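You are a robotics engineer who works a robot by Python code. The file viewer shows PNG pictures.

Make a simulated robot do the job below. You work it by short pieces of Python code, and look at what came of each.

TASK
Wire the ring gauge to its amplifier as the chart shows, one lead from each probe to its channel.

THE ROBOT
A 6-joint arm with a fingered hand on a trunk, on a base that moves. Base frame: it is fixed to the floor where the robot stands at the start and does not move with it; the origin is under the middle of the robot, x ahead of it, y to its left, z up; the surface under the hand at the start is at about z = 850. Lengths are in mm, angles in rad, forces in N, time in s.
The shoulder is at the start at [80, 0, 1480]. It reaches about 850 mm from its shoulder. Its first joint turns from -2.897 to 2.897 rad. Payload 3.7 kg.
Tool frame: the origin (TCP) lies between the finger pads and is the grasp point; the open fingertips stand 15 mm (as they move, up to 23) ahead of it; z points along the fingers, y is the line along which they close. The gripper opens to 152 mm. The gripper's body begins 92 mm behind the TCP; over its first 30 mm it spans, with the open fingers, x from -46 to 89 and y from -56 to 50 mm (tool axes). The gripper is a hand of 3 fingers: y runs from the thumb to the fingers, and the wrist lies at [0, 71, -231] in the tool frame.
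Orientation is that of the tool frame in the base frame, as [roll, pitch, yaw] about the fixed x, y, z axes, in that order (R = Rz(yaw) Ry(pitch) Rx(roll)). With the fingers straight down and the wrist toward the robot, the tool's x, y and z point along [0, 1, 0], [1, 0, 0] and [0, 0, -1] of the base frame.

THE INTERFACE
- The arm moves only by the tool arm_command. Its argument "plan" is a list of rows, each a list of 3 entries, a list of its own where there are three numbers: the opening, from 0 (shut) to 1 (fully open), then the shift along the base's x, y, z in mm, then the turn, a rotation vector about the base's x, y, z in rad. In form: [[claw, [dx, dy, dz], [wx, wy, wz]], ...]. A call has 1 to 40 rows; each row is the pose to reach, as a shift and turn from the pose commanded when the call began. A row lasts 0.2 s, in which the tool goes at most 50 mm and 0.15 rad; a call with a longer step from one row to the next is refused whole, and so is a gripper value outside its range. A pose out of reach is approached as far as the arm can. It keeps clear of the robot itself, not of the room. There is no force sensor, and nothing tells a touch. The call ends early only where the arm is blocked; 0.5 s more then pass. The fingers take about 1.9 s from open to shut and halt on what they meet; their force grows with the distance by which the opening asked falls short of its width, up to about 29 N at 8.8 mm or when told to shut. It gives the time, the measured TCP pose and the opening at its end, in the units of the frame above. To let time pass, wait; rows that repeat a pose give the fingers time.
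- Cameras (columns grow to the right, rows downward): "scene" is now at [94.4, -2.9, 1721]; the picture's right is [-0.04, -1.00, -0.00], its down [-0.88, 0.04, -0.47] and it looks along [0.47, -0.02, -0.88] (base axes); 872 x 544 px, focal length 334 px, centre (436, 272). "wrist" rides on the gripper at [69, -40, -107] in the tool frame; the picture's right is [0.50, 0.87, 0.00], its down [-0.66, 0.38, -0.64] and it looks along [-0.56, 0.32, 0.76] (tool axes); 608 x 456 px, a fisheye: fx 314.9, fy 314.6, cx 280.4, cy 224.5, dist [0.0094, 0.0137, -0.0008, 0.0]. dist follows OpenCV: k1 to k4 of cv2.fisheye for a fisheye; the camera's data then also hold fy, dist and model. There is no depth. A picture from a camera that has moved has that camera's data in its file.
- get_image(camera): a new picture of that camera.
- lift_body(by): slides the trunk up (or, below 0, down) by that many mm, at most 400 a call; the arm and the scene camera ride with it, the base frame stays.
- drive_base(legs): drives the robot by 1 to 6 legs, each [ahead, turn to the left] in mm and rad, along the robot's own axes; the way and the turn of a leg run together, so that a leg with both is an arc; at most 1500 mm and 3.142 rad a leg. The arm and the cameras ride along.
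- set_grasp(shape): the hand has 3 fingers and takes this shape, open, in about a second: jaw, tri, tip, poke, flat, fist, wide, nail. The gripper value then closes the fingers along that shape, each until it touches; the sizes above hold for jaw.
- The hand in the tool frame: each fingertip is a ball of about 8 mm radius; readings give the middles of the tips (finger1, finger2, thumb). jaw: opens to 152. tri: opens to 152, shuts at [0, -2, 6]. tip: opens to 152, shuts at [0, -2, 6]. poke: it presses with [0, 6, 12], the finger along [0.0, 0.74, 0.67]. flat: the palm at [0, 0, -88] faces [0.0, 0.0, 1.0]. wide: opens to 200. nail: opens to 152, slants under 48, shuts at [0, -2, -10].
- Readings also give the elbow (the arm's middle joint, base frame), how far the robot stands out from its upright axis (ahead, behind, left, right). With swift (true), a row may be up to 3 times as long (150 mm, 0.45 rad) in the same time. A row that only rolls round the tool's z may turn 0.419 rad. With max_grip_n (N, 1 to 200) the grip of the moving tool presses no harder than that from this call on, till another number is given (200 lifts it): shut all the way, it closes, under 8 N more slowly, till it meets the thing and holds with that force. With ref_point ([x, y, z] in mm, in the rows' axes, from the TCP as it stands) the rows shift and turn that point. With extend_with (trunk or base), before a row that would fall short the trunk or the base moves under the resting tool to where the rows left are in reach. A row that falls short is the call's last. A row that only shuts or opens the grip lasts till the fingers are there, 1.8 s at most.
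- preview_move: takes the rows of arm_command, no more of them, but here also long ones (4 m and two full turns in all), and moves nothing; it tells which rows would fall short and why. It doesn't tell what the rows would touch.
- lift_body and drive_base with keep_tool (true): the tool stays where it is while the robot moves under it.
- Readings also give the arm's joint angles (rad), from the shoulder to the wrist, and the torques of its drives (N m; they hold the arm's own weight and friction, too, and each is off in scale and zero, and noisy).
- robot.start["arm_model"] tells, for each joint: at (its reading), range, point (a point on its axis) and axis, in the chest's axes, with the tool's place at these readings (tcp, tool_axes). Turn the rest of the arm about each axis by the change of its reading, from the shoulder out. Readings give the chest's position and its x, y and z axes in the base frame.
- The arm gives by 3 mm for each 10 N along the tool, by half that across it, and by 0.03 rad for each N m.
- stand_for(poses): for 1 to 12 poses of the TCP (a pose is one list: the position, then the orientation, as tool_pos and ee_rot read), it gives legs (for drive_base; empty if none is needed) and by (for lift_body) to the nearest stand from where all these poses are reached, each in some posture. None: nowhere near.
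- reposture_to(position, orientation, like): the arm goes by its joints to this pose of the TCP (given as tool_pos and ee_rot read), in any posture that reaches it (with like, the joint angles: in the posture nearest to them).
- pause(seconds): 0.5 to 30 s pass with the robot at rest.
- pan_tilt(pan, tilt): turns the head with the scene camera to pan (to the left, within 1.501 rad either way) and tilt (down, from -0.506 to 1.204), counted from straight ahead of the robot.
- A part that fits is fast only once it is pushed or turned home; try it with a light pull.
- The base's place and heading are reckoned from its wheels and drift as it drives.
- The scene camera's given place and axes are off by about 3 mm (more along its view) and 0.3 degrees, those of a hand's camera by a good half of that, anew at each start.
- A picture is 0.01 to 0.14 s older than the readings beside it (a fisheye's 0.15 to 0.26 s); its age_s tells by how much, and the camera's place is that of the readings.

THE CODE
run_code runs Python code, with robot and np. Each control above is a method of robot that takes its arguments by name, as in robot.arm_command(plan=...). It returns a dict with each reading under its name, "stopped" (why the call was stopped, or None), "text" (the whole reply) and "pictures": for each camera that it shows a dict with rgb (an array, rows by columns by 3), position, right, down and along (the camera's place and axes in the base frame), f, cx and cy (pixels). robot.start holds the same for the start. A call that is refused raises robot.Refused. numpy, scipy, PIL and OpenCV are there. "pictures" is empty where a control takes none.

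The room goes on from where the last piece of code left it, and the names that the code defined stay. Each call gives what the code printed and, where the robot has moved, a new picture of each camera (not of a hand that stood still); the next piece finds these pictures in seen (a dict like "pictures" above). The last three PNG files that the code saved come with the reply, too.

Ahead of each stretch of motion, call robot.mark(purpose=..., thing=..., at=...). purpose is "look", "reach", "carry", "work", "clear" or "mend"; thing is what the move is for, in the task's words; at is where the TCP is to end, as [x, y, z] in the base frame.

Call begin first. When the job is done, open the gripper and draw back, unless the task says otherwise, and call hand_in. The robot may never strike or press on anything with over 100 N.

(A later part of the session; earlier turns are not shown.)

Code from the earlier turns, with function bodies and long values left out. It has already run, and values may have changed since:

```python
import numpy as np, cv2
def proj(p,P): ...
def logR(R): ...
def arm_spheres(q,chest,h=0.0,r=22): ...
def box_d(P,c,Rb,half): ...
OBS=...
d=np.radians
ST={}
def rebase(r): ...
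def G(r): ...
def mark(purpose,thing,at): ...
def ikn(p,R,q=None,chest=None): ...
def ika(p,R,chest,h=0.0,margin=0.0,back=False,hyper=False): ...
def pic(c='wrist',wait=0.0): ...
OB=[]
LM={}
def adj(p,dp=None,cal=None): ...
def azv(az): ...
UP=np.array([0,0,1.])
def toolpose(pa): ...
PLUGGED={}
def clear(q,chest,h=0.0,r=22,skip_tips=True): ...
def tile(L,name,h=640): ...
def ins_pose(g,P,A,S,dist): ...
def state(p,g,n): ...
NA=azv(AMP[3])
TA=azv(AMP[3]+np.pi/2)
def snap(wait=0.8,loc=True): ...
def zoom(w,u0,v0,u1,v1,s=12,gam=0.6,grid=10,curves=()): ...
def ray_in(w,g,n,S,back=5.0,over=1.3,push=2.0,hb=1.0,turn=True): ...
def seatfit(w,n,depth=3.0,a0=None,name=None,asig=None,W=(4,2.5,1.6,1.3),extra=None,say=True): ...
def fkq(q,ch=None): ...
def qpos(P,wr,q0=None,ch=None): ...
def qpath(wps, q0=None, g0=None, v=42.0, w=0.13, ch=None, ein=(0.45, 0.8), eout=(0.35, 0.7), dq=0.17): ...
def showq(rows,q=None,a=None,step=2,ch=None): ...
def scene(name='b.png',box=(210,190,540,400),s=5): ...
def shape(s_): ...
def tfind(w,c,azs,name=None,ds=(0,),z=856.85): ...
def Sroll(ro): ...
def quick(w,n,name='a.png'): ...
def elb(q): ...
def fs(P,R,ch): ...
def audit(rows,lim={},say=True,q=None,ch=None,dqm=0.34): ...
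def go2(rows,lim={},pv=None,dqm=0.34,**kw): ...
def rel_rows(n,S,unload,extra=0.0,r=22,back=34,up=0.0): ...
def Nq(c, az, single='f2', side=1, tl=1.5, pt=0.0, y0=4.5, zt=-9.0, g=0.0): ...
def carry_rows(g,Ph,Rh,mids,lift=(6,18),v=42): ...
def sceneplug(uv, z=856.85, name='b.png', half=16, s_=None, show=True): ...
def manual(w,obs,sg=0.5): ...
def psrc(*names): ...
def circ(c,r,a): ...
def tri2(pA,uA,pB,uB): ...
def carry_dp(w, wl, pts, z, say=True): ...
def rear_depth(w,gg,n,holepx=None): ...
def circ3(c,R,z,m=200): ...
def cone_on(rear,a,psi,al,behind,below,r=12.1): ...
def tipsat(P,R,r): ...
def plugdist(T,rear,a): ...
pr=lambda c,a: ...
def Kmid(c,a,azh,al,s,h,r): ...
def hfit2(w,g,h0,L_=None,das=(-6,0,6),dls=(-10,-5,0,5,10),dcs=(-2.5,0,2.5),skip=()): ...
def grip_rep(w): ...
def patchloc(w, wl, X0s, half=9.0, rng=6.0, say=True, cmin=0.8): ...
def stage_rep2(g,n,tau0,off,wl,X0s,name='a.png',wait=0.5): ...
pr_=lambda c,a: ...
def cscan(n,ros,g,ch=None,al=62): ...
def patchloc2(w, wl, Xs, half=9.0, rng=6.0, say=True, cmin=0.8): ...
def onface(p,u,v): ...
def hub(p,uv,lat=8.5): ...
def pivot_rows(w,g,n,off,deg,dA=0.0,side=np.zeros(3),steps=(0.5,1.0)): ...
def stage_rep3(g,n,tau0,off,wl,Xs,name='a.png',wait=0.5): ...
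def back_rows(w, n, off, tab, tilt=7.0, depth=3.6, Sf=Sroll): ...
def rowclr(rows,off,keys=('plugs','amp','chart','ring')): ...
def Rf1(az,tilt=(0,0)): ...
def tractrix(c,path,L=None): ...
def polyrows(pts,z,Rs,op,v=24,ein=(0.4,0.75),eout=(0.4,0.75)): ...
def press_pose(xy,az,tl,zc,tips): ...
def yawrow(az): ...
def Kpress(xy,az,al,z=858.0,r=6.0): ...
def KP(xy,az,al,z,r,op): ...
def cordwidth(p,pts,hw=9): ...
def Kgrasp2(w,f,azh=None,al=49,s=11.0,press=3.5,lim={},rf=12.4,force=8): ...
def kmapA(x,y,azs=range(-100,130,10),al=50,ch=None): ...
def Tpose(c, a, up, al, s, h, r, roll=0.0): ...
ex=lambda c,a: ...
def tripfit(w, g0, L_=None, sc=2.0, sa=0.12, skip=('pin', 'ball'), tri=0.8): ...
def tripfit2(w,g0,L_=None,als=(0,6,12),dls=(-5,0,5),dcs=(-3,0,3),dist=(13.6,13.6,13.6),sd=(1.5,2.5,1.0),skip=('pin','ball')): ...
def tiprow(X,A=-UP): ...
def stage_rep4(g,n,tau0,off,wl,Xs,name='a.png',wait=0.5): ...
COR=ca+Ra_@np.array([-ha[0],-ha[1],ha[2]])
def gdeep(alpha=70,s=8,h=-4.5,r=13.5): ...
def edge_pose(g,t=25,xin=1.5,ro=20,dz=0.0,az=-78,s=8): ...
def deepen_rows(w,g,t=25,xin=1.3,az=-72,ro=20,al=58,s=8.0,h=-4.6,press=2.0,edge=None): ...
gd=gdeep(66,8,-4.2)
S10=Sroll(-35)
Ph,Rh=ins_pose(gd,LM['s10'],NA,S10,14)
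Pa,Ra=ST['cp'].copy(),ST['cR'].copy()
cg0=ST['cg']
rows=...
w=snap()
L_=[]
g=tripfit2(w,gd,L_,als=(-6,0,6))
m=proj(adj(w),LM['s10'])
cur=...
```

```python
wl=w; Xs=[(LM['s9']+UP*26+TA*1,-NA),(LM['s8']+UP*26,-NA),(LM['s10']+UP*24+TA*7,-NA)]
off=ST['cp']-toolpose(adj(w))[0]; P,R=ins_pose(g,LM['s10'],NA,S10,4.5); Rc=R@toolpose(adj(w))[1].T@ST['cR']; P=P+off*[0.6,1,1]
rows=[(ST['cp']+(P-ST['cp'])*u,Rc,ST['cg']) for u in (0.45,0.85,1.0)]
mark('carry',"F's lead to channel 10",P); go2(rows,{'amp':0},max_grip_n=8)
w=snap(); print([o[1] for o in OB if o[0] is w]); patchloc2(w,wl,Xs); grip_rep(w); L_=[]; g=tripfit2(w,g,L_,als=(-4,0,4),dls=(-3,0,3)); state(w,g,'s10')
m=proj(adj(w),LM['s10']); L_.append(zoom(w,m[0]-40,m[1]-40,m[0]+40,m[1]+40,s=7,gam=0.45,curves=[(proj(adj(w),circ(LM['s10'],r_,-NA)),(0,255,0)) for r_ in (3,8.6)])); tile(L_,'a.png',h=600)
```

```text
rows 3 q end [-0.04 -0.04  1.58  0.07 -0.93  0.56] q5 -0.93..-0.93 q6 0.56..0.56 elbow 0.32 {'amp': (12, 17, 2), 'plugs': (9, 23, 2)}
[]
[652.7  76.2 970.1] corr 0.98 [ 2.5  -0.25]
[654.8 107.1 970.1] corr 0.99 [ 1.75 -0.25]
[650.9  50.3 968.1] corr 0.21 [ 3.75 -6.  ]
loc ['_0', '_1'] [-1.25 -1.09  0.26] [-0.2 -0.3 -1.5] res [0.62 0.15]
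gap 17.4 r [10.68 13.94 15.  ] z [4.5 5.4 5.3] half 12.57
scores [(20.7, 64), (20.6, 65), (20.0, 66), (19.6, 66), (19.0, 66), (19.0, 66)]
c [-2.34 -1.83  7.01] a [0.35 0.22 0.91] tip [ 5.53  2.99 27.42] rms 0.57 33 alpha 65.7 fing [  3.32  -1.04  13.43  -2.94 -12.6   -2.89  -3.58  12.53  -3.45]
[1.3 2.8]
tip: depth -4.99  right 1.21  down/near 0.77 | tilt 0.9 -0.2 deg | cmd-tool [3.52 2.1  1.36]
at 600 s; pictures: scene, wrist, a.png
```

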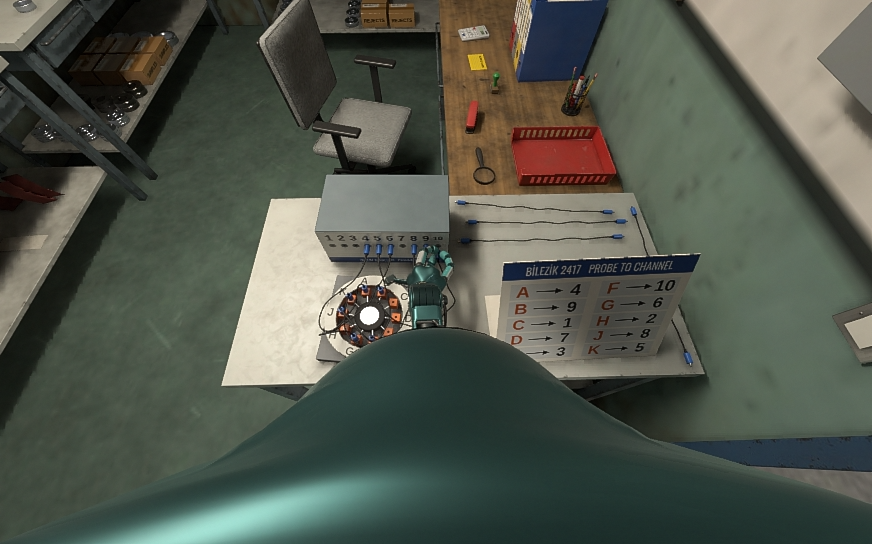

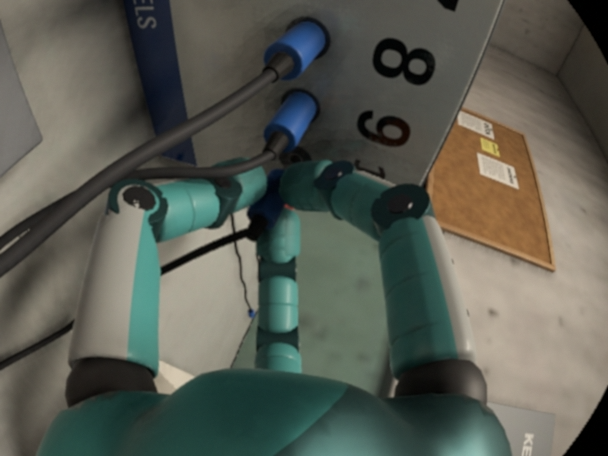

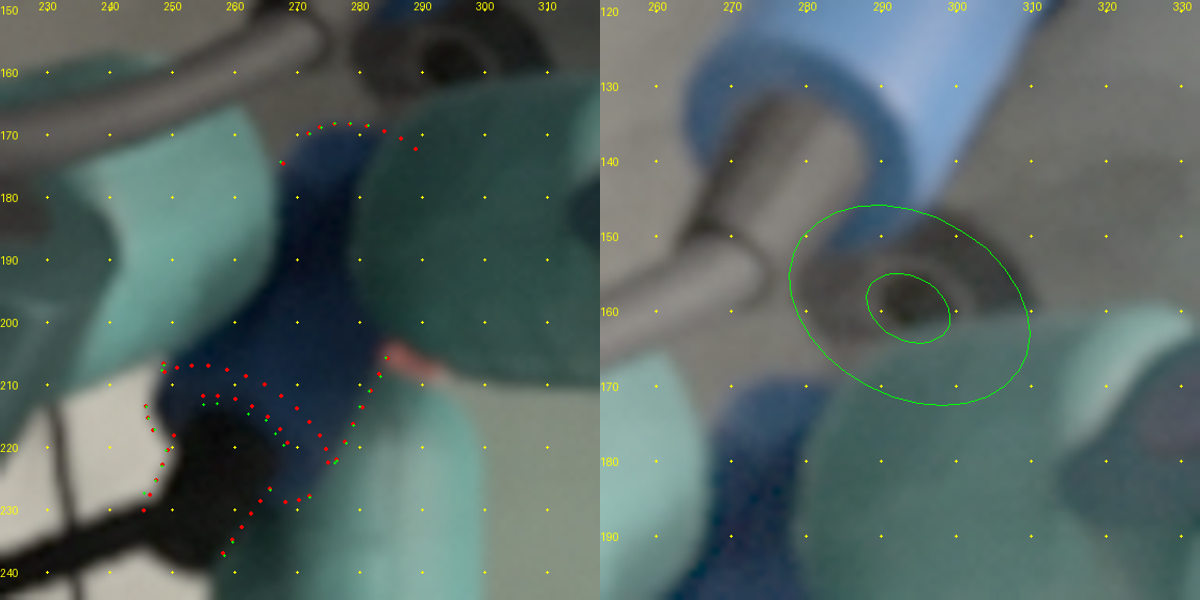

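```python
manual(w,{'s10':(293.9,158.9)}); state(w,g,'s10'); wl=w; Xs=Xs[:2]
rows=ray_in(w,g,'s10',S10,back=3,over=0.6,push=4.0); tau0=ST['r']['joint torques']; off=ST['cp']-toolpose(adj(w))[0]
mark('work','plug into channel 10',rows[-1][0]); go2(rows,{'amp':-3},pv=False,max_grip_n=9)
w,gg=stage_rep4(g,'s10',tau0,off,wl,Xs)
```

```text
loc ['s10'] [-1.27 -1.34  0.15] [-0.4  0.  -1.8] res [0.33]
tip: depth -5.03  right 1.49  down/near 0.89 | tilt 0.9 -0.1 deg | cmd-tool [3.57 2.37 1.48]
ray [ 0.65 -0.73 -0.21] turn [0.  0.1 0.9]
rows 5 q end [-0.03 -0.    1.55  0.08 -0.94  0.53] q5 -0.94..-0.94 q6 0.53..0.54 elbow 0.36 {'amp': (1, 17, 4), 'plugs': (5, 23, 0)}
dp [-1.2  -2.33 -0.82] force [5.37 0.27 1.11] lag [ 1.55  0.79 -0.16]
gap 15.2 r [10.02 13.94 15.  ] z [3.4 5.4 5.3] half 12.57
fingers from hole [-15.91  -7.35 -11.02 -21.02  11.62  -4.57 -21.52  -8.66  10.3 ]
scores [(18.1, 56), (17.7, 61), (17.7, 61), (17.6, 61), (17.6, 55), (17.4, 61)]
c [-2.86 -1.68  7.67] a [0.41 0.26 0.88] tip [ 6.21  4.18 27.3 ] rms 0.51 35 alpha 61.2 fing [  2.68  -0.3   13.74  -3.4  -12.26  -2.    -4.41  12.86  -2.52]
[1.4 3.5]
slip 0.5
tip: depth 4.78  right -0.29  down/near -1.04 | tilt -1.6 -4.1 deg | cmd-tool [5.07 1.48 1.64]
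at 601 s; pictures: scene, wrist, a.png
```

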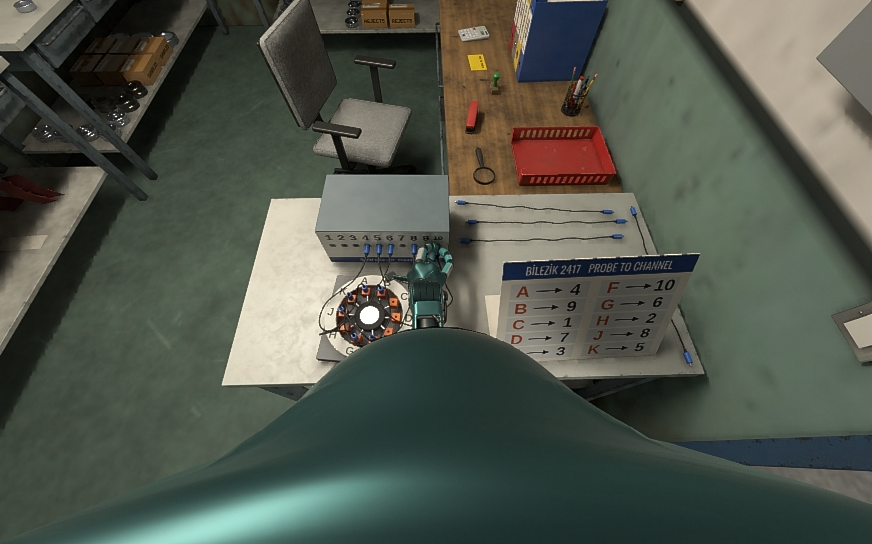

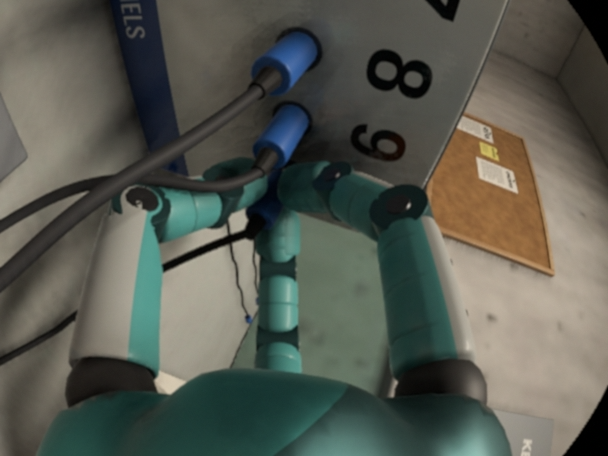

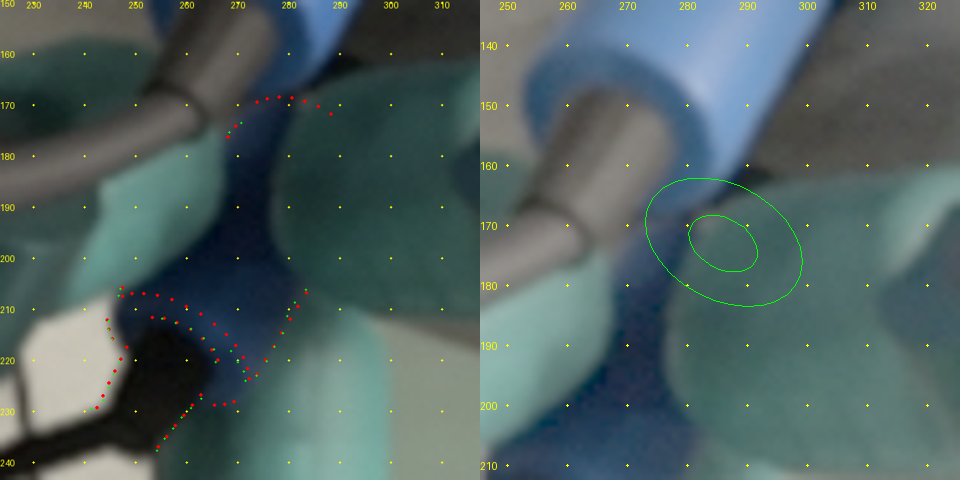

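```python
Pa,Ra=ST['cp'].copy(),ST['cR'].copy()
rows=[(Pa+NA*x-S10*y,Ra,ST['cg']) for x,y in ((2.5,0.7),(5.5,1.0),(8.0,1.0))]
go2(rows,{'amp':-8,'plugs':0},pv=False,max_grip_n=13)
w,gg=stage_rep4(gg,'s10',tau0,off,wl,Xs)
```

```text
rows 3 q end [-0.03  0.03  1.51  0.09 -0.93  0.52] q5 -0.93..-0.93 q6 0.52..0.53 elbow 0.39 {'amp': (-7, 17, 2), 'plugs': (5, 23, 2)}
dp [-0.17 -0.34 -1.38] force [9.44 1.85 3.77] lag [3.66 1.6  1.39]
gap 15.3 r [ 8.95 13.94 14.02] z [3.2 5.4 5.1] half 11.97
fingers from hole [-10.68  -7.65 -10.67 -15.05  11.37  -5.34 -15.84  -7.87   8.88]
scores [(17.2, 62), (17.2, 62), (16.7, 62), (16.6, 62), (16.6, 62), (16.6, 62)]
c [-4.08 -1.4   8.27] a [0.4  0.25 0.88] tip [ 4.94  4.12 28.02] rms 0.44 31 alpha 61.8 fing [  1.73   1.16  14.01  -3.63 -11.37  -0.95  -4.54  12.54  -1.48]
[1.3 3.6]
slip 0.1
tip: depth 10.89  right 0.57  down/near -1.09 | tilt -2.1 -3.3 deg | cmd-tool [7.12 0.53 0.08]
at 602 s; pictures: scene, wrist, a.png
```

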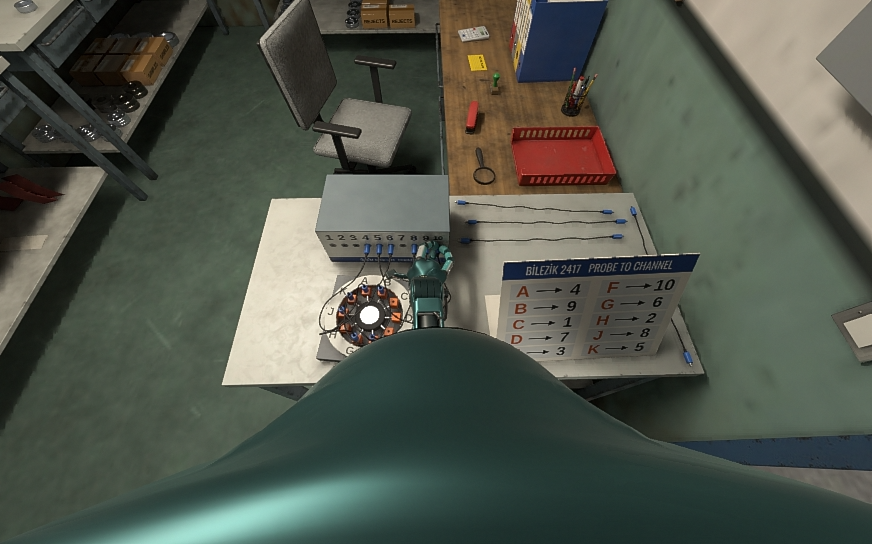

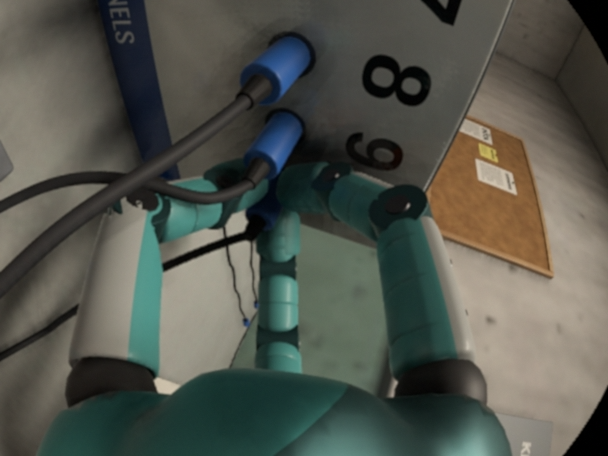

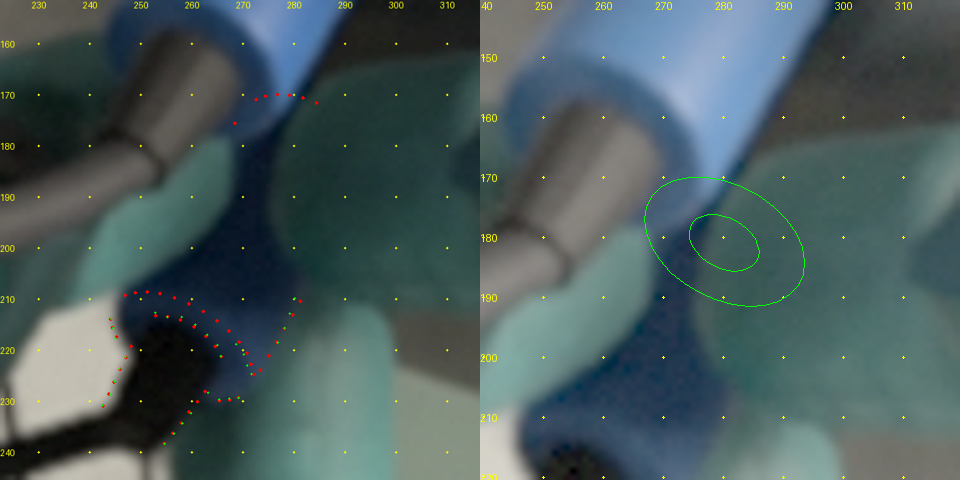

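```python
Pa,Ra=ST['cp'].copy(),ST['cR'].copy()
rows=[(Pa+NA*x-S10*y,Ra,ST['cg']) for x,y in ((2.0,0.3),(3.5,0.4))]
go2(rows,{'amp':-12,'plugs':0},pv=False,max_grip_n=14)
w,gg=stage_rep4(gg,'s10',tau0,off,wl,Xs); hh=seatfit(w,'s10',9.5,asig=3,W=(3,2,1.4))
```

```text
rows 2 q end [-0.02  0.04  1.5   0.09 -0.93  0.52] q5 -0.94..-0.93 q6 0.52..0.52 elbow 0.41 {'amp': (-10, 17, 1), 'plugs': (5, 23, 0)}
dp [-0.17 -0.34 -1.38] force [14.68  3.38  6.38] lag [6.65 1.82 1.9 ]
gap 15.9 r [ 8.95 12.46 14.02] z [3.2 4.4 5.1] half 11.46
fingers from hole [-10.18  -7.65 -10.85 -15.     9.67  -6.05 -15.33  -7.86   8.7 ]
scores [(14.5, 62), (14.4, 62), (14.4, 62), (14.4, 62), (14.3, 62), (14.3, 62)]
c [-4.12 -1.25  7.81] a [0.41 0.24 0.88] tip [ 5.03  4.21 27.51] rms 0.48 25 alpha 61.6 fing [  2.18   1.31  13.75  -3.67 -10.1    0.26  -4.1   12.73  -1.71]
[1.4 4.3]
slip -0.4
tip: depth 11.00  right 0.41  down/near -1.58 | tilt -2.5 -3.4 deg | cmd-tool [10.09  0.1  -0.43]
s10: tip depth 10.2 right 0.0 down -0.0; tilt right 1.1 down 0.2; rms 0.42 n 19 [1.3 2.6]
at 603 s; pictures: scene, wrist, a.png
```

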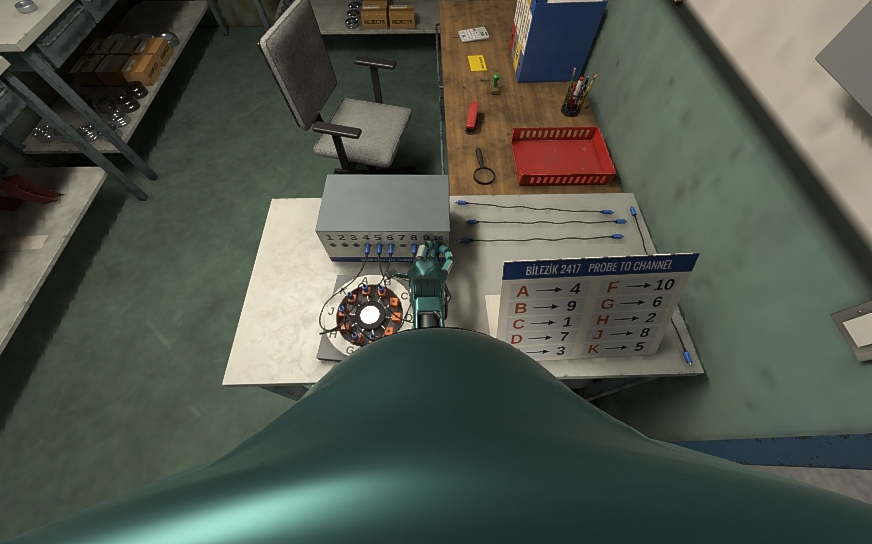

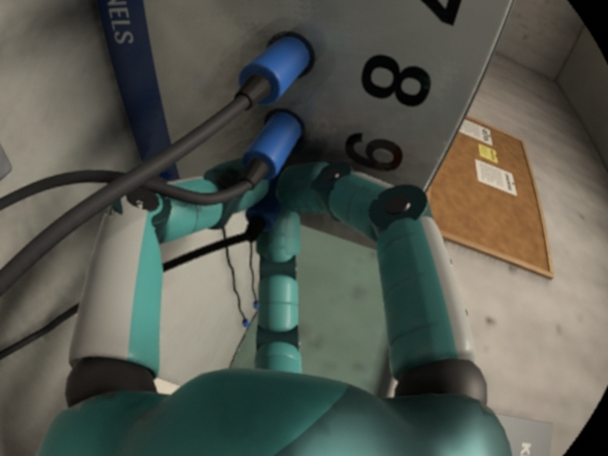

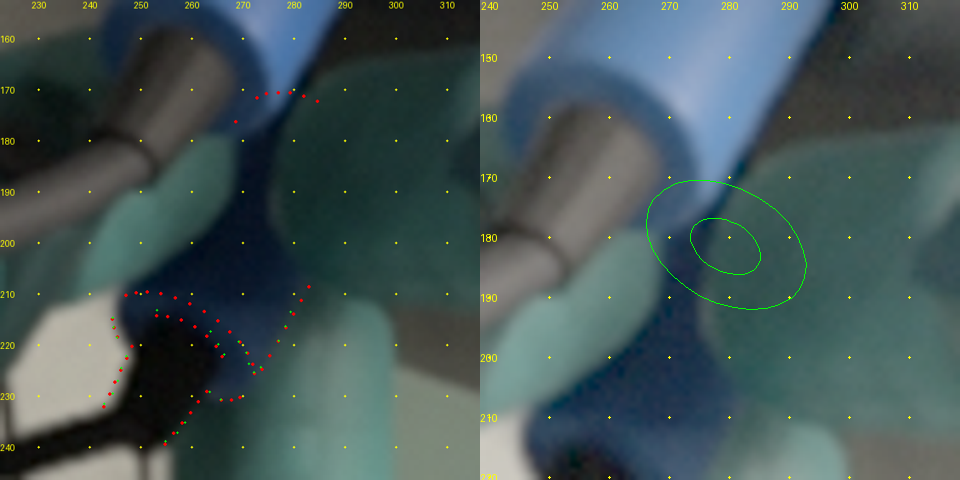

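```python
rows=rel_rows('s10',S10,6.5,r=20,back=38); showq(rows)
mark('clear','plug in channel 10',rows[-1][0]); go2(rows,{'amp':-12,'plugs':0},pv=False,max_grip_n=12)
w=snap(); patchloc2(w,wl,Xs); hh=quick(w,'s10'); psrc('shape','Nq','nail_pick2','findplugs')
```

```text
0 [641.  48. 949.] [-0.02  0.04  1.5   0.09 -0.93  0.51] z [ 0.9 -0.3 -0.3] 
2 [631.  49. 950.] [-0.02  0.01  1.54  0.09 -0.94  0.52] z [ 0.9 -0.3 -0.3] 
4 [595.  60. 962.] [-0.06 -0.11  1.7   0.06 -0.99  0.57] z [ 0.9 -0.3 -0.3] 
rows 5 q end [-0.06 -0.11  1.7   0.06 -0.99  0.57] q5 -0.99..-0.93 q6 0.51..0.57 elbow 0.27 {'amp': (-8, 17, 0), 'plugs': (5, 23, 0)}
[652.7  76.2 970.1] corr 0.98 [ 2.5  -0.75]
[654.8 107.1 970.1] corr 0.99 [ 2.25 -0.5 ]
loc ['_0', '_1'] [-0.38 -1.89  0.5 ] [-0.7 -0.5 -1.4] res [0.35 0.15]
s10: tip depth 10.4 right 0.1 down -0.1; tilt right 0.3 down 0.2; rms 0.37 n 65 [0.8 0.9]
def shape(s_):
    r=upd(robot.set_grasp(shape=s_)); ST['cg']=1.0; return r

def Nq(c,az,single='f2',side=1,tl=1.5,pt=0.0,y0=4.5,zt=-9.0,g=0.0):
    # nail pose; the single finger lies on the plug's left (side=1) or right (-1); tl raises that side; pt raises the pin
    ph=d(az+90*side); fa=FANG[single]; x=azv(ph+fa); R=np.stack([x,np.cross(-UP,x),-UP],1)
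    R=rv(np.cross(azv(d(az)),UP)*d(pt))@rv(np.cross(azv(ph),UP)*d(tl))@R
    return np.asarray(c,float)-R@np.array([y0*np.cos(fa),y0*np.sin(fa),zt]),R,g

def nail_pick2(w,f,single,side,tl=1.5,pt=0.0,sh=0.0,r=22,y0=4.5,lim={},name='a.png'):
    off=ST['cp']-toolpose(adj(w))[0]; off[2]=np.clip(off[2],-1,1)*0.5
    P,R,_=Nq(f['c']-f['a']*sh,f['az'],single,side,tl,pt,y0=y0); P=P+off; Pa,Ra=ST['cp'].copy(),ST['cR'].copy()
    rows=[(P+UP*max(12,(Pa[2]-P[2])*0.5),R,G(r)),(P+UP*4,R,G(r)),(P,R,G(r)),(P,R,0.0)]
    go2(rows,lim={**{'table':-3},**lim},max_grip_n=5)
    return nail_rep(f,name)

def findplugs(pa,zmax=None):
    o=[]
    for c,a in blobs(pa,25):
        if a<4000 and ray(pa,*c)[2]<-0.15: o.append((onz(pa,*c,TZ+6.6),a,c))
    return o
at 605 s; pictures: scene, wrist, a.png
```

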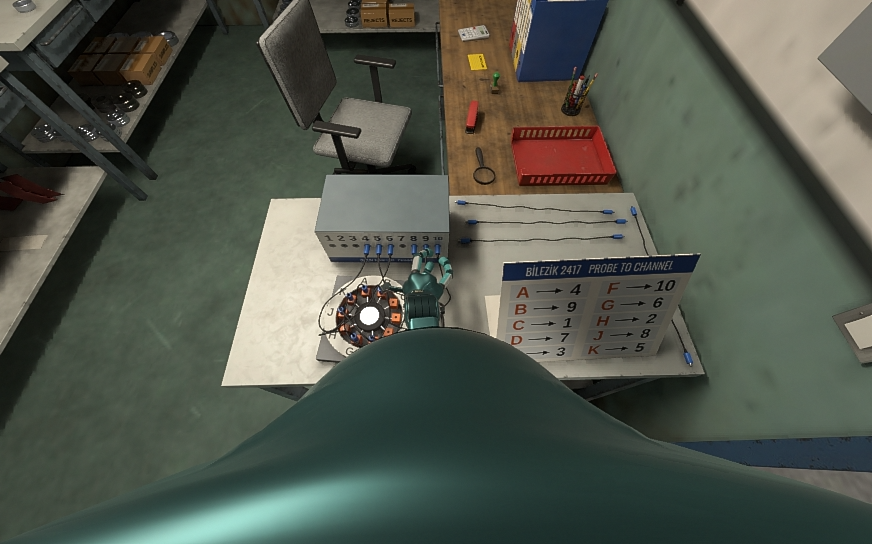

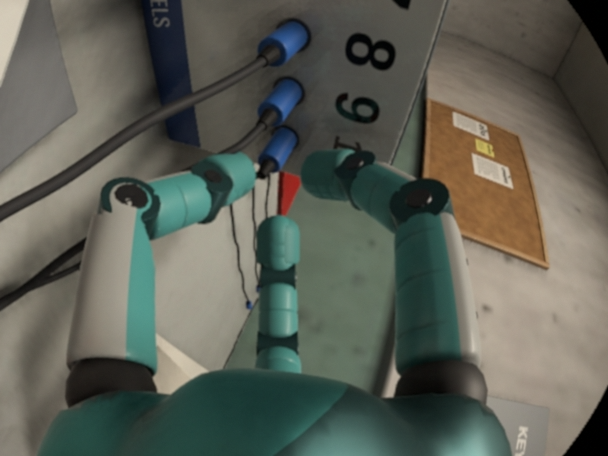

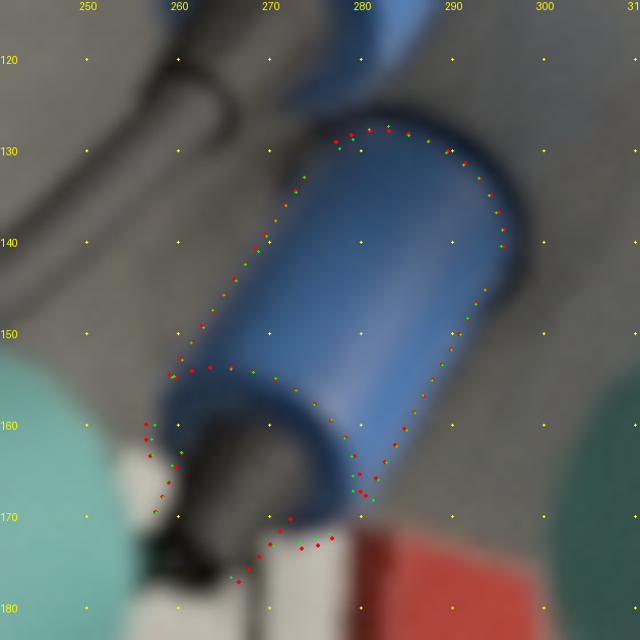

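```python
PLUGGED['s10']=(LM['s10'].copy(),-NA.copy())
s_=pic('scene',wait=0.2); LP={}
for k,uv in (('L6',(472,240)),('L5',(472,222)),('L4',(461,202))):
    try: cc,a_,_=sceneplug(uv,s_=s_,half=12); LP[k]=(cc,a_)
    except Exception as e: print(k,e)
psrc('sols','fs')
for k,cc in (('L6',(722,-44)),('L5',(792,-70)),('L4',(872,-45))):
  for zc in (1472,1380,1290,1200):
    ch=ST['chest'].copy(); ch[2]=zc
    for sg in ('th','f1','f2'):
      for sd in (1,-1):
        P,R,_=Nq((*cc,856.85),88,sg,sd)
        for q in ika(P,R,ch,ST['h'],margin=0.03):
            if abs(q[3])>2.3 or elb(q)<0.0 or q[2]<0.1: continue
            c_=clear(q,ch,ST['h'],r=21); m=min((v[0],k_) for k_,v in c_.items() if k_!='table')
            if m[0]>-15: print(k,zc,sg,sd,np.round(q,2),m,'chart',c_['chart'][0])
```

```text
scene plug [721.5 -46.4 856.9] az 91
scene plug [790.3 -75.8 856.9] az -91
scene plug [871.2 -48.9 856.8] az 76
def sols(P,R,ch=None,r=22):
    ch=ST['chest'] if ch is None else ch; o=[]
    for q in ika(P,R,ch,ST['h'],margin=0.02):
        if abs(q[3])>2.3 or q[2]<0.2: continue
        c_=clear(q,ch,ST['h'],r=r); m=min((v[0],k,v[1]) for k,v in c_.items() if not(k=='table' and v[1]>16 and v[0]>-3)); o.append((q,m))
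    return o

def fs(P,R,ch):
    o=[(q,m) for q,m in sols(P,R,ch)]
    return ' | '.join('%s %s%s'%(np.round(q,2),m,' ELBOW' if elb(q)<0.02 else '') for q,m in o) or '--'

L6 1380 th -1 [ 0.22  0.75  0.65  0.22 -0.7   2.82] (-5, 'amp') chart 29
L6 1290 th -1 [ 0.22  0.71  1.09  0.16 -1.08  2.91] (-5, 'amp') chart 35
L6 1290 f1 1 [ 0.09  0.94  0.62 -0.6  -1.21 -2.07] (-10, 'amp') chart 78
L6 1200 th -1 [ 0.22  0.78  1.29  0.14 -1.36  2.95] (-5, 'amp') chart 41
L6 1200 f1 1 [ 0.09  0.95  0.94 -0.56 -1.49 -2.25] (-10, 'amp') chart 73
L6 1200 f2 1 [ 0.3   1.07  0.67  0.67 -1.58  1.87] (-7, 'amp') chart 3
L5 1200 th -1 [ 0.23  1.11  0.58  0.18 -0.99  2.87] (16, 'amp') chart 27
at 605 s; pictures: none, as the robot has not moved
```

```python
def chz(z): ch=ST['chest'].copy(); ch[2]=z; return ch
for k,cc,zs in (('L6',(721.5,-45),(1383,1330)),('L5',(791,-72),(1290,1240,1200)),('L4',(871.5,-47),(1240,1200,1150,1100))):
  for zc in zs:
    for tl in (1.5,-5,-12,-20):
      for pt in (0,3,6):
        P,R,_=Nq((*cc,856.85),88,'th',-1,tl=tl,pt=pt)
        for q in ika(P,R,chz(zc),ST['h'],margin=0.02):
            if abs(q[3])>2.3 or elb(q)<0.0 or q[2]<0.25: continue
            c_=clear(q,chz(zc),ST['h'],r=21); m=min((v[0],k_,v[1]) for k_,v in c_.items() if k_!='table')
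            if m[0]>-3 and (tl==1.5 or k!='L6'): print(k,zc,tl,pt,np.round(q,2),m,'chart',c_['chart'])
for zc in (1383,1430,1472):
    g_=gdeep(51,10.5,2.5,15.5); print(zc,'edge',[fs(*edge_pose(g_,t=t,az=-72),chz(zc)) for t in (120,)],fs(*Tpose(COR+TA*120+UP*6.85,azv(d(-72)),UP,58,8,-4.6,15.4,20),chz(zc)))
    print('  top',kmapA(720,150,range(0,70,5),ch=chz(zc)))
```

```text
L6 1383 1.5 3 [ 0.24  0.78  0.58  0.31 -0.68  2.75] (-2, 'amp', 29) chart (20, 10)
L6 1383 1.5 6 [ 0.27  0.81  0.52  0.4  -0.67  2.69] (0, 'amp', 29) chart (13, 10)
L6 1330 1.5 3 [ 0.24  0.71  0.92  0.24 -0.94  2.86] (-2, 'amp', 29) chart (23, 10)
L6 1330 1.5 6 [ 0.27  0.73  0.89  0.31 -0.94  2.83] (0, 'amp', 29) chart (14, 10)
L5 1200 1.5 0 [ 0.24  1.11  0.59  0.18 -0.99  2.87] (19, 'amp', 29) chart (26, 8)
L5 1200 1.5 3 [ 0.26  1.13  0.53  0.24 -0.98  2.85] (18, 'chart', 8) chart (18, 8)
L5 1200 1.5 6 [ 0.28  1.17  0.45  0.31 -0.95  2.82] (10, 'chart', 8) chart (10, 8)
1383 edge ["[-0.45  0.32  1.76 -0.54 -1.17  2.5 ] (4, 'amp', 22)"] [-0.52  0.33  1.64 -0.74 -1.13  2.61] (-2, 'amp', 22)
  top 0..0 5..5 10..10 15..15 20..20 25..25 30..30
1430 edge ["[-0.45  0.28  1.64 -0.59 -1.03  2.6 ] (4, 'amp', 22)"] [-0.52  0.31  1.5  -0.8  -1.01  2.74] (-2, 'amp', 22)
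  top 0..0 5..5 10..10 15..15 20..20 25..25 30..30 35..35 40..40 45..45 50..50 55..55 60..60
1472 edge ["[-0.45  0.27  1.5  -0.65 -0.91  2.71] (4, 'amp', 22)"] [-0.52  0.3   1.35 -0.88 -0.91  2.88] (-2, 'amp', 22) | [-0.52  0.3   1.35  2.26  0.91 -0.26] (-2, 'amp', 22)
  top 0..0 5..5 10..10 15..15 20..20 25..25 30..30 35..35 40..40 45..45 50..50 55..55
at 605 s; pictures: none, as the robot has not moved
```

```python
for az_ in (80,90,100,110):
  for tl in (1.5,-6,8):
    for pt in (0,3):
        P,R,_=Nq((721.5,-46.5,856.85),az_,'th',-1,tl=tl,pt=pt,y0=3.9)
        for q in ika(P,R,chz(1383),ST['h'],margin=0.02):
            if abs(q[3])>2.3 or elb(q)<0.0 or q[2]<0.25: continue
            S_=arm_spheres(q,chz(1383),ST['h'],21); dd=box_d(S_[:,:3],*OBS['amp'])-S_[:,3]; o=np.argsort(dd)[:3]; c_=clear(q,chz(1383),ST['h'],r=21)
            print(az_,tl,pt,np.round(q,2),[(int(i),round(dd[i])) for i in o],'chart',c_['chart'],np.round(S_[29]))
```

```text
90 1.5 0 [ 0.23  0.77  0.6   0.27 -0.68  2.74] [(29, -1), (30, 6), (32, 6)] chart (26, 10) [690.   1. 888.  12.]
90 1.5 3 [ 0.25  0.8   0.54  0.36 -0.68  2.68] [(29, 1), (30, 9), (32, 12)] chart (18, 10) [690.  -1. 890.  12.]
90 8 0 [ 0.24  0.65  0.81  0.33 -0.66  2.7 ] [(29, -1), (30, 6), (32, 7)] chart (23, 10) [686.   1. 884.  12.]
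90 8 3 [ 0.26  0.66  0.77  0.41 -0.67  2.66] [(29, 1), (30, 9), (32, 13)] chart (15, 10) [686.  -1. 887.  12.]
100 1.5 0 [ 0.26  0.81  0.51  0.46 -0.71  2.43] [(29, 6), (32, 7), (33, 11)] chart (18, 10) [682.  -6. 888.  12.]
100 1.5 3 [ 0.28  0.88  0.36  0.57 -0.67  2.34] [(29, 7), (32, 13), (30, 15)] chart (16, 10) [682.  -7. 890.  12.]
100 8 0 [ 0.28  0.68  0.74  0.55 -0.72  2.38] [(29, 7), (32, 10), (30, 13)] chart (9, 10) [679.  -6. 884.  12.]
100 8 3 [ 0.3   0.71  0.67  0.62 -0.72  2.34] [(29, 8), (32, 16), (30, 16)] chart (1, 10) [679.  -8. 887.  12.]
110 8 0 [ 0.31  0.75  0.61  0.72 -0.78  2.08] [(32, 13), (29, 15), (33, 20)] chart (-5, 10) [672. -14. 884.  12.]
110 8 3 [ 0.32  0.81  0.47  0.8  -0.78  2.02] [(29, 16), (32, 18), (30, 24)] chart (-10, 10) [673. -16. 887.  12.]
at 605 s; pictures: none, as the robot has not moved
```

```python
c6=np.array([721.5,-46.0,856.85]); Pn,Rn,_=Nq(c6,93,'th',-1,pt=1.5,y0=3.9); ch2=chz(ST['chest'][2]-89)
def solq(P,R,ch): 
    s=[q for q in ika(P,R,ch,ST['h'],margin=0.02) if abs(q[3])<2.3 and elb(q)>0 and q[2]>0.25]; return s[0]
ql=solq(Pn+UP*42,Rn,ch2); print(ql)
q0=ikn(ST['cp'],ST['cR'])
rowsA=qpath([(qpos((588,50,1010),q0[3:]+(ql[3:]-q0[3:])*0.06),G(20)),(qpos((610,30,1085),q0[3:]+(ql[3:]-q0[3:])*0.35),G(30)),(qpos((665,10,1150),q0[3:]+(ql[3:]-q0[3:])*0.75),G(40))],v=46,w=0.145,dq=0.2)
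showq(rowsA); qa=audit(rowsA); print(clear(qa,ch2,ST['h'],r=84))
rowsB=qpath([(qpos((700,-15,1048),qa[3:]+(ql[3:]-qa[3:])*0.7,ch=ch2),G(36)),(qpos(Pn+UP*135+[0,3,0],ql[3:],ch=ch2),G(20)),(ql,G(20))],q0=qa,g0=1.0,ch=ch2,v=30)
for P,R,o_ in rowsB: 
    q=ikn(P,R,qa,ch2); qa=q; c_=clear(q,ch2,ST['h'],r=8+76*o_); print(np.round(P),round(8+76*o_),c_['amp'],c_['chart'],np.round(q,2))
```

```text
[ 0.25  0.73  0.85  0.3  -0.91  2.72]
0 [592.  56. 980.] [-0.07 -0.15  1.79  0.06 -0.99  0.63] z [ 0.9 -0.3 -0.3] 
2 [ 592.   44. 1032.] [-0.06 -0.17  1.94  0.08 -0.98  0.82] z [ 0.9 -0.4 -0.3] 
4 [ 601.   34. 1067.] [-0.06 -0.14  2.02  0.11 -0.97  1.07] z [ 0.8 -0.5 -0.3] 
6 [ 610.   30. 1085.] [-0.06 -0.09  2.05  0.14 -0.96  1.32] z [ 0.8 -0.5 -0.4] 
8 [ 619.   27. 1093.] [-0.04 -0.04  2.06  0.17 -0.95  1.57] z [ 0.7 -0.5 -0.5] 
10 [ 634.   21. 1109.] [-0.01  0.03  2.06  0.19 -0.94  1.82] z [ 0.7 -0.5 -0.5] 
12 [ 654.   14. 1133.] [ 0.04  0.11  2.07  0.22 -0.93  2.06] z [ 0.7 -0.4 -0.6] 
14 [ 665.   10. 1150.] [ 0.07  0.16  2.07  0.24 -0.93  2.19] z [ 0.7 -0.4 -0.6] 
rows 15 q end [ 0.07  0.16  2.07  0.24 -0.93  2.19] q5 -0.99..-0.93 q6 0.63..2.19 elbow 0.21 {'plugs': (23, 22, 0)}
{'amp': (22, 27), 'chart': (108, 13), 'gauge': (137, 27), 'wall': (559, 17), 'table': (159, 6), 'stand': (197, 19), 'ring': (154, 28), 'plugs': (37, 27)}
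[ 668.    8. 1063.] 79 (14, 27) (106, 13) [ 0.08  0.18  2.06  0.24 -0.93  2.24]
[ 675.    3. 1064.] 68 (1, 27) (99, 13) [ 0.1   0.21  2.03  0.25 -0.92  2.33]
[ 686.   -3. 1059.] 55 (1, 27) (89, 13) [ 0.13  0.25  1.98  0.26 -0.92  2.44]
[ 697.  -13. 1050.] 39 (5, 27) (74, 12) [ 0.16  0.3   1.9   0.28 -0.91  2.55]
[ 708.  -25. 1033.] 31 (1, 28) (56, 12) [ 0.2   0.35  1.8   0.29 -0.91  2.63]
[ 713.  -37. 1006.] 25 (0, 29) (39, 12) [ 0.23  0.39  1.68  0.29 -0.91  2.7 ]
[719. -44. 978.] 20 (-3, 29) (30, 11) [ 0.24  0.45  1.53  0.3  -0.91  2.73]
[725. -47. 951.] 20 (0, 29) (23, 11) [ 0.25  0.51  1.36  0.3  -0.91  2.73]
[727. -48. 927.] 20 (1, 29) (22, 11) [ 0.25  0.58  1.2   0.3  -0.91  2.73]
[724. -48. 907.] 20 (2, 29) (22, 10) [ 0.25  0.65  1.03  0.3  -0.91  2.73]
[720. -47. 895.] 20 (2, 29) (22, 10) [ 0.25  0.7   0.91  0.3  -0.91  2.73]
[718. -46. 890.] 20 (2, 29) (22, 10) [ 0.25  0.73  0.85  0.3  -0.91  2.73]
at 605 s; pictures: none, as the robot has not moved
```

```python
ql=solq(Pn+UP*42+[0,-2.5,0],Rn,ch2)
rowsA=qpath([(qpos((588,50,1010),q0[3:]+(ql[3:]-q0[3:])*0.06),G(20)),(qpos((612,28,1100),q0[3:]+(ql[3:]-q0[3:])*0.35),G(30)),(qpos((668,2,1188),q0[3:]+(ql[3:]-q0[3:])*0.75),G(40))],v=46,w=0.145,dq=0.2)
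qa=audit(rowsA); print(clear(qa,ch2,ST['h'],r=84))
def planB(qa,ch2):
    return qpath([(qpos((700,-26,1085),qa[3:]+(ql[3:]-qa[3:])*0.7,ch=ch2),G(40)),(qpos(Pn+UP*150+[0,-3,0],ql[3:],ch=ch2),G(20)),(qpos(Pn+UP*95+[0,-3,0],ql[3:],ch=ch2),G(20)),(ql,G(20))],q0=qa,g0=1.0,ch=ch2,v=24)
rowsB=planB(qa,ch2); q=qa
for P,R,o_ in rowsB: 
    q=ikn(P,R,q,ch2); c_=clear(q,ch2,ST['h'],r=8+76*o_); print(np.round(P),round(8+76*o_),c_['amp'],c_['chart'],np.round(q,2))
mark('reach','left plug of the nearest spare lead',Pn); go2(rowsA,max_grip_n=29); shape('nail')
r=robot.lift_body(by=-89); rebase(r); print(ST['chest'],ST['cp']-ST['p'])
s_=scene('b.png',box=(290,200,480,380),s=7)
```

```text
rows 15 q end [ 0.08  0.18  2.13  0.24 -0.93  2.18] q5 -0.99..-0.93 q6 0.63..2.18 elbow 0.21 {'plugs': (23, 22, 0)}
{'amp': (18, 27), 'chart': (115, 15), 'gauge': (165, 6), 'wall': (551, 17), 'table': (159, 6), 'stand': (202, 11), 'ring': (181, 6), 'plugs': (70, 27)}
[ 671.   -1. 1099.] 79 (18, 27) (112, 15) [ 0.1   0.19  2.12  0.24 -0.92  2.23]
[ 678.   -7. 1099.] 71 (23, 27) (106, 12) [ 0.12  0.22  2.09  0.25 -0.92  2.32]
[ 687.  -15. 1096.] 59 (32, 27) (95, 12) [ 0.15  0.26  2.05  0.27 -0.92  2.43]
[ 697.  -23. 1088.] 44 (38, 27) (81, 12) [ 0.18  0.3   1.98  0.28 -0.91  2.54]
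[ 707.  -33. 1071.] 35 (34, 27) (65, 12) [ 0.21  0.34  1.89  0.29 -0.91  2.61]
[ 712.  -40. 1050.] 30 (23, 28) (52, 12) [ 0.23  0.37  1.81  0.29 -0.91  2.66]
[ 715.  -45. 1027.] 26 (17, 28) (41, 12) [ 0.24  0.39  1.73  0.3  -0.91  2.7 ]
[ 717.  -49. 1005.] 22 (6, 29) (32, 12) [ 0.25  0.42  1.64  0.3  -0.91  2.72]
[719. -49. 982.] 20 (2, 29) (28, 12) [ 0.25  0.44  1.54  0.3  -0.91  2.72]
[718. -49. 959.] 20 (2, 29) (23, 11) [ 0.25  0.47  1.45  0.3  -0.91  2.72]
[718. -49. 936.] 20 (2, 29) (19, 11) [ 0.25  0.51  1.33  0.3  -0.91  2.72]
[719. -49. 914.] 20 (3, 29) (18, 11) [ 0.25  0.57  1.18  0.3  -0.91  2.72]
[719. -49. 900.] 20 (4, 29) (20, 10) [ 0.25  0.65  1.01  0.3  -0.91  2.72]
[719. -49. 892.] 20 (4, 29) (20, 10) [ 0.25  0.7   0.9   0.3  -0.91  2.72]
[718. -48. 890.] 20 (4, 29) (21, 10) [ 0.25  0.73  0.84  0.3  -0.91  2.72]
rows 15 q end [ 0.08  0.18  2.13  0.24 -0.93  2.18] q5 -0.99..-0.93 q6 0.63..2.18 elbow 0.21 {'plugs': (23, 22, 0)}
t 610.5 p [667.2, 2.1, 1098.5] e [-2.502, -0.769, -1.317] gap 152.3 tips [[73.0, 42.7, 6.0], [-72.8, 42.0, 6.7], [-0.6, -84.0, 7.1]] 
  q [0.086, 0.173, 0.0, 2.126, 0.25, -0.915, 2.171] tau [0.58, 10.99, -0.64, 5.4, -0.05, 1.27, -0.1] chest [63.7, 85.7, 1383.5] stop None
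[  63.7   85.7 1383.5] [0. 0. 0.]
at 611 s; pictures: scene, wrist, b.png
```

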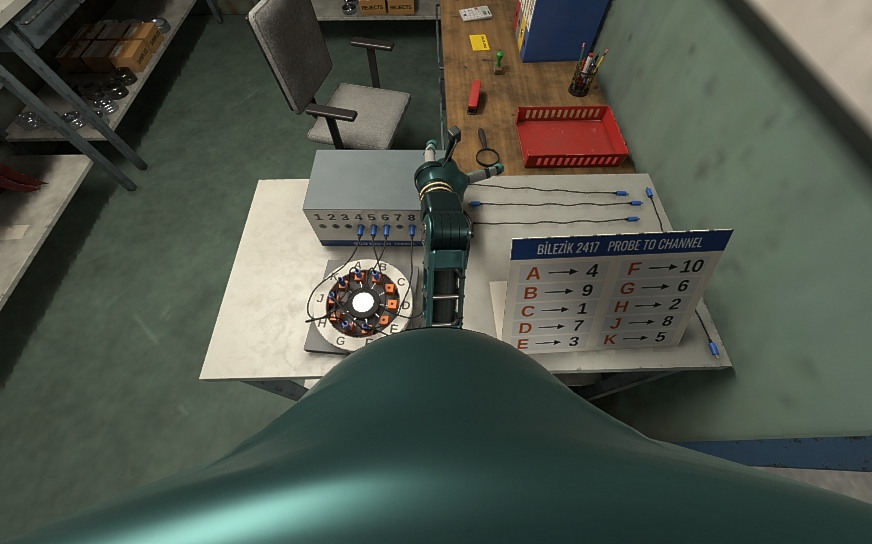

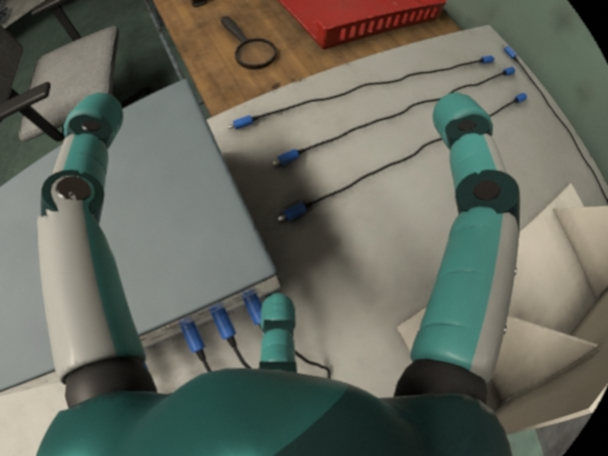

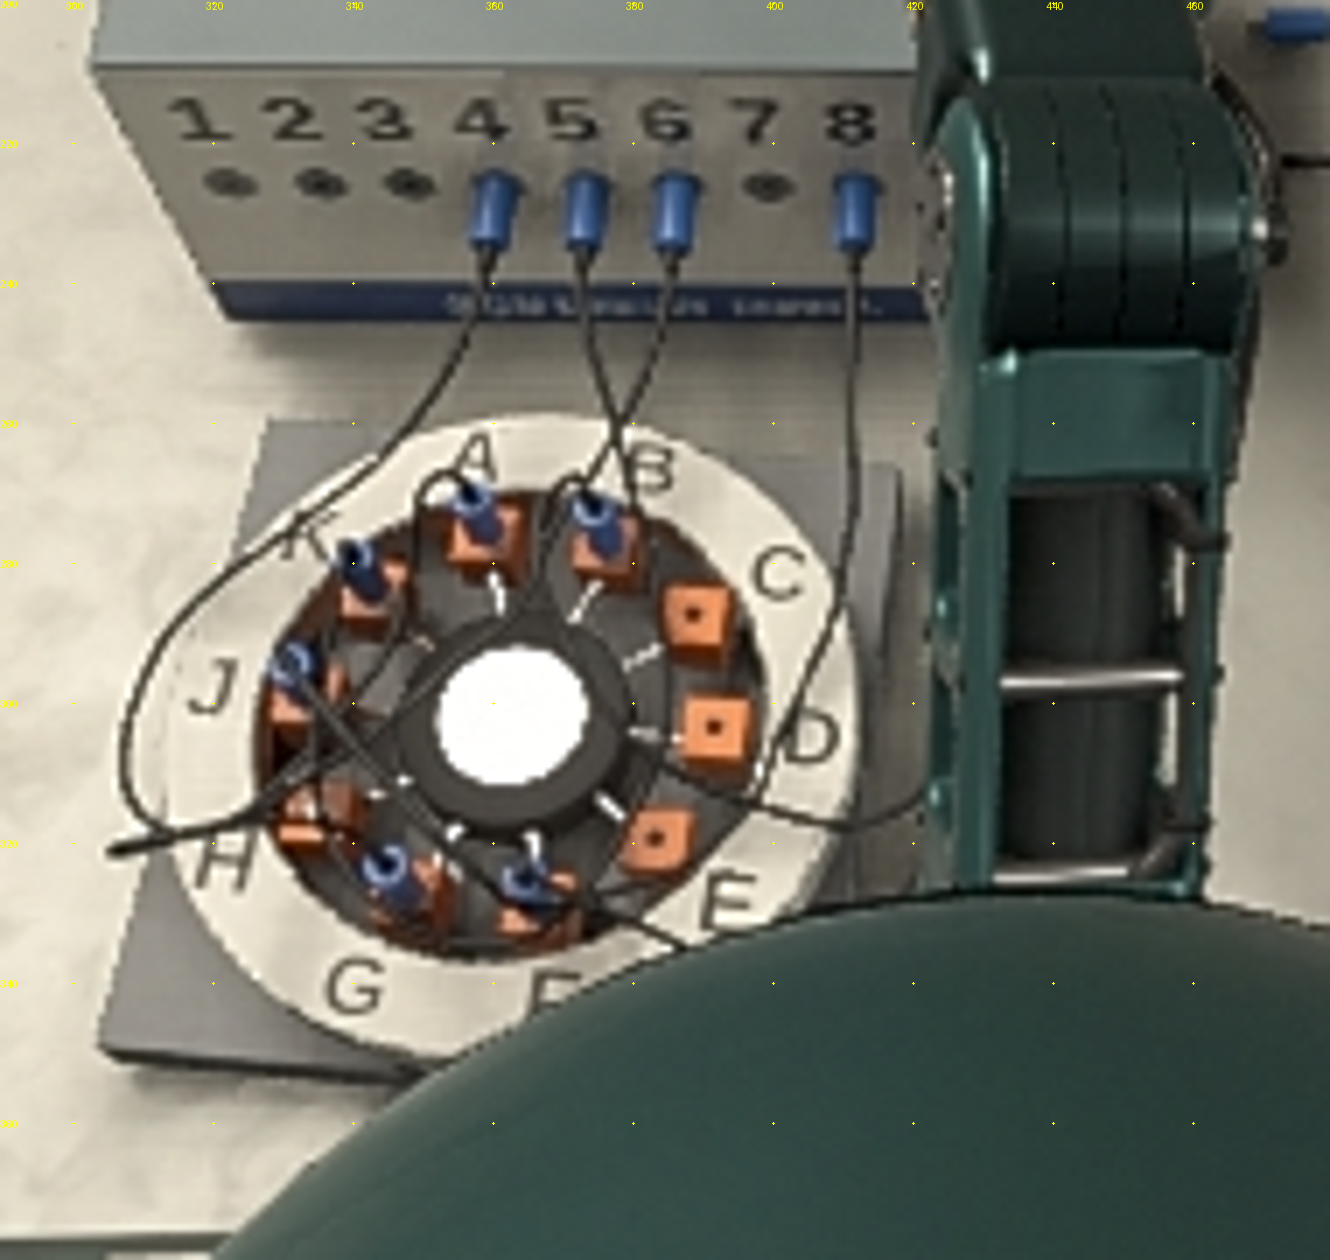

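```python
w=snap(); L_=[]
for k,cc in (('L6',(721.5,-46)),('L5',(791,-73)),('L4',(871.5,-48))):
    f=tfind(w,cc,(80,88,96),L_,ds=(-3,0,3)); print(k,f); LP[k]=f
E3=[COR+NA*t for t in np.linspace(0,200,25)]; E4=[COR+NA*t-UP*160 for t in np.linspace(0,200,25)]
L_.append(zoom(w,200,140,340,320,s=4,gam=0.6,curves=[(proj(adj(w),E3),(0,255,0)),(proj(adj(w),E4),(255,0,0))])); tile(L_,'a.png',h=420)
```

```text
L6 {'c': array([724.82, -45.34, 856.85]), 'a': array([ 0.06,  1.  , -0.  ]), 'n': 72, 'inl': 28.71675906461308, 'rms': 0.56, 'az': 86.73871736810162, 'sd': array([0.4, 1.1])}
L5 {'c': array([793.94, -75.53, 856.85]), 'a': array([0.08, 1.  , 0.  ]), 'n': 67, 'inl': 46.67947228184643, 'rms': 0.45, 'az': 85.54534415975189, 'sd': array([0.4, 1. ])}
L4 {'c': array([873.15, -48.25, 856.85]), 'a': array([ 0.12,  0.99, -0.  ]), 'n': 83, 'inl': 61.18689657946709, 'rms': 0.48, 'az': 83.18606039152371, 'sd': array([0.3, 1.1])}
at 611 s; pictures: a.png
```

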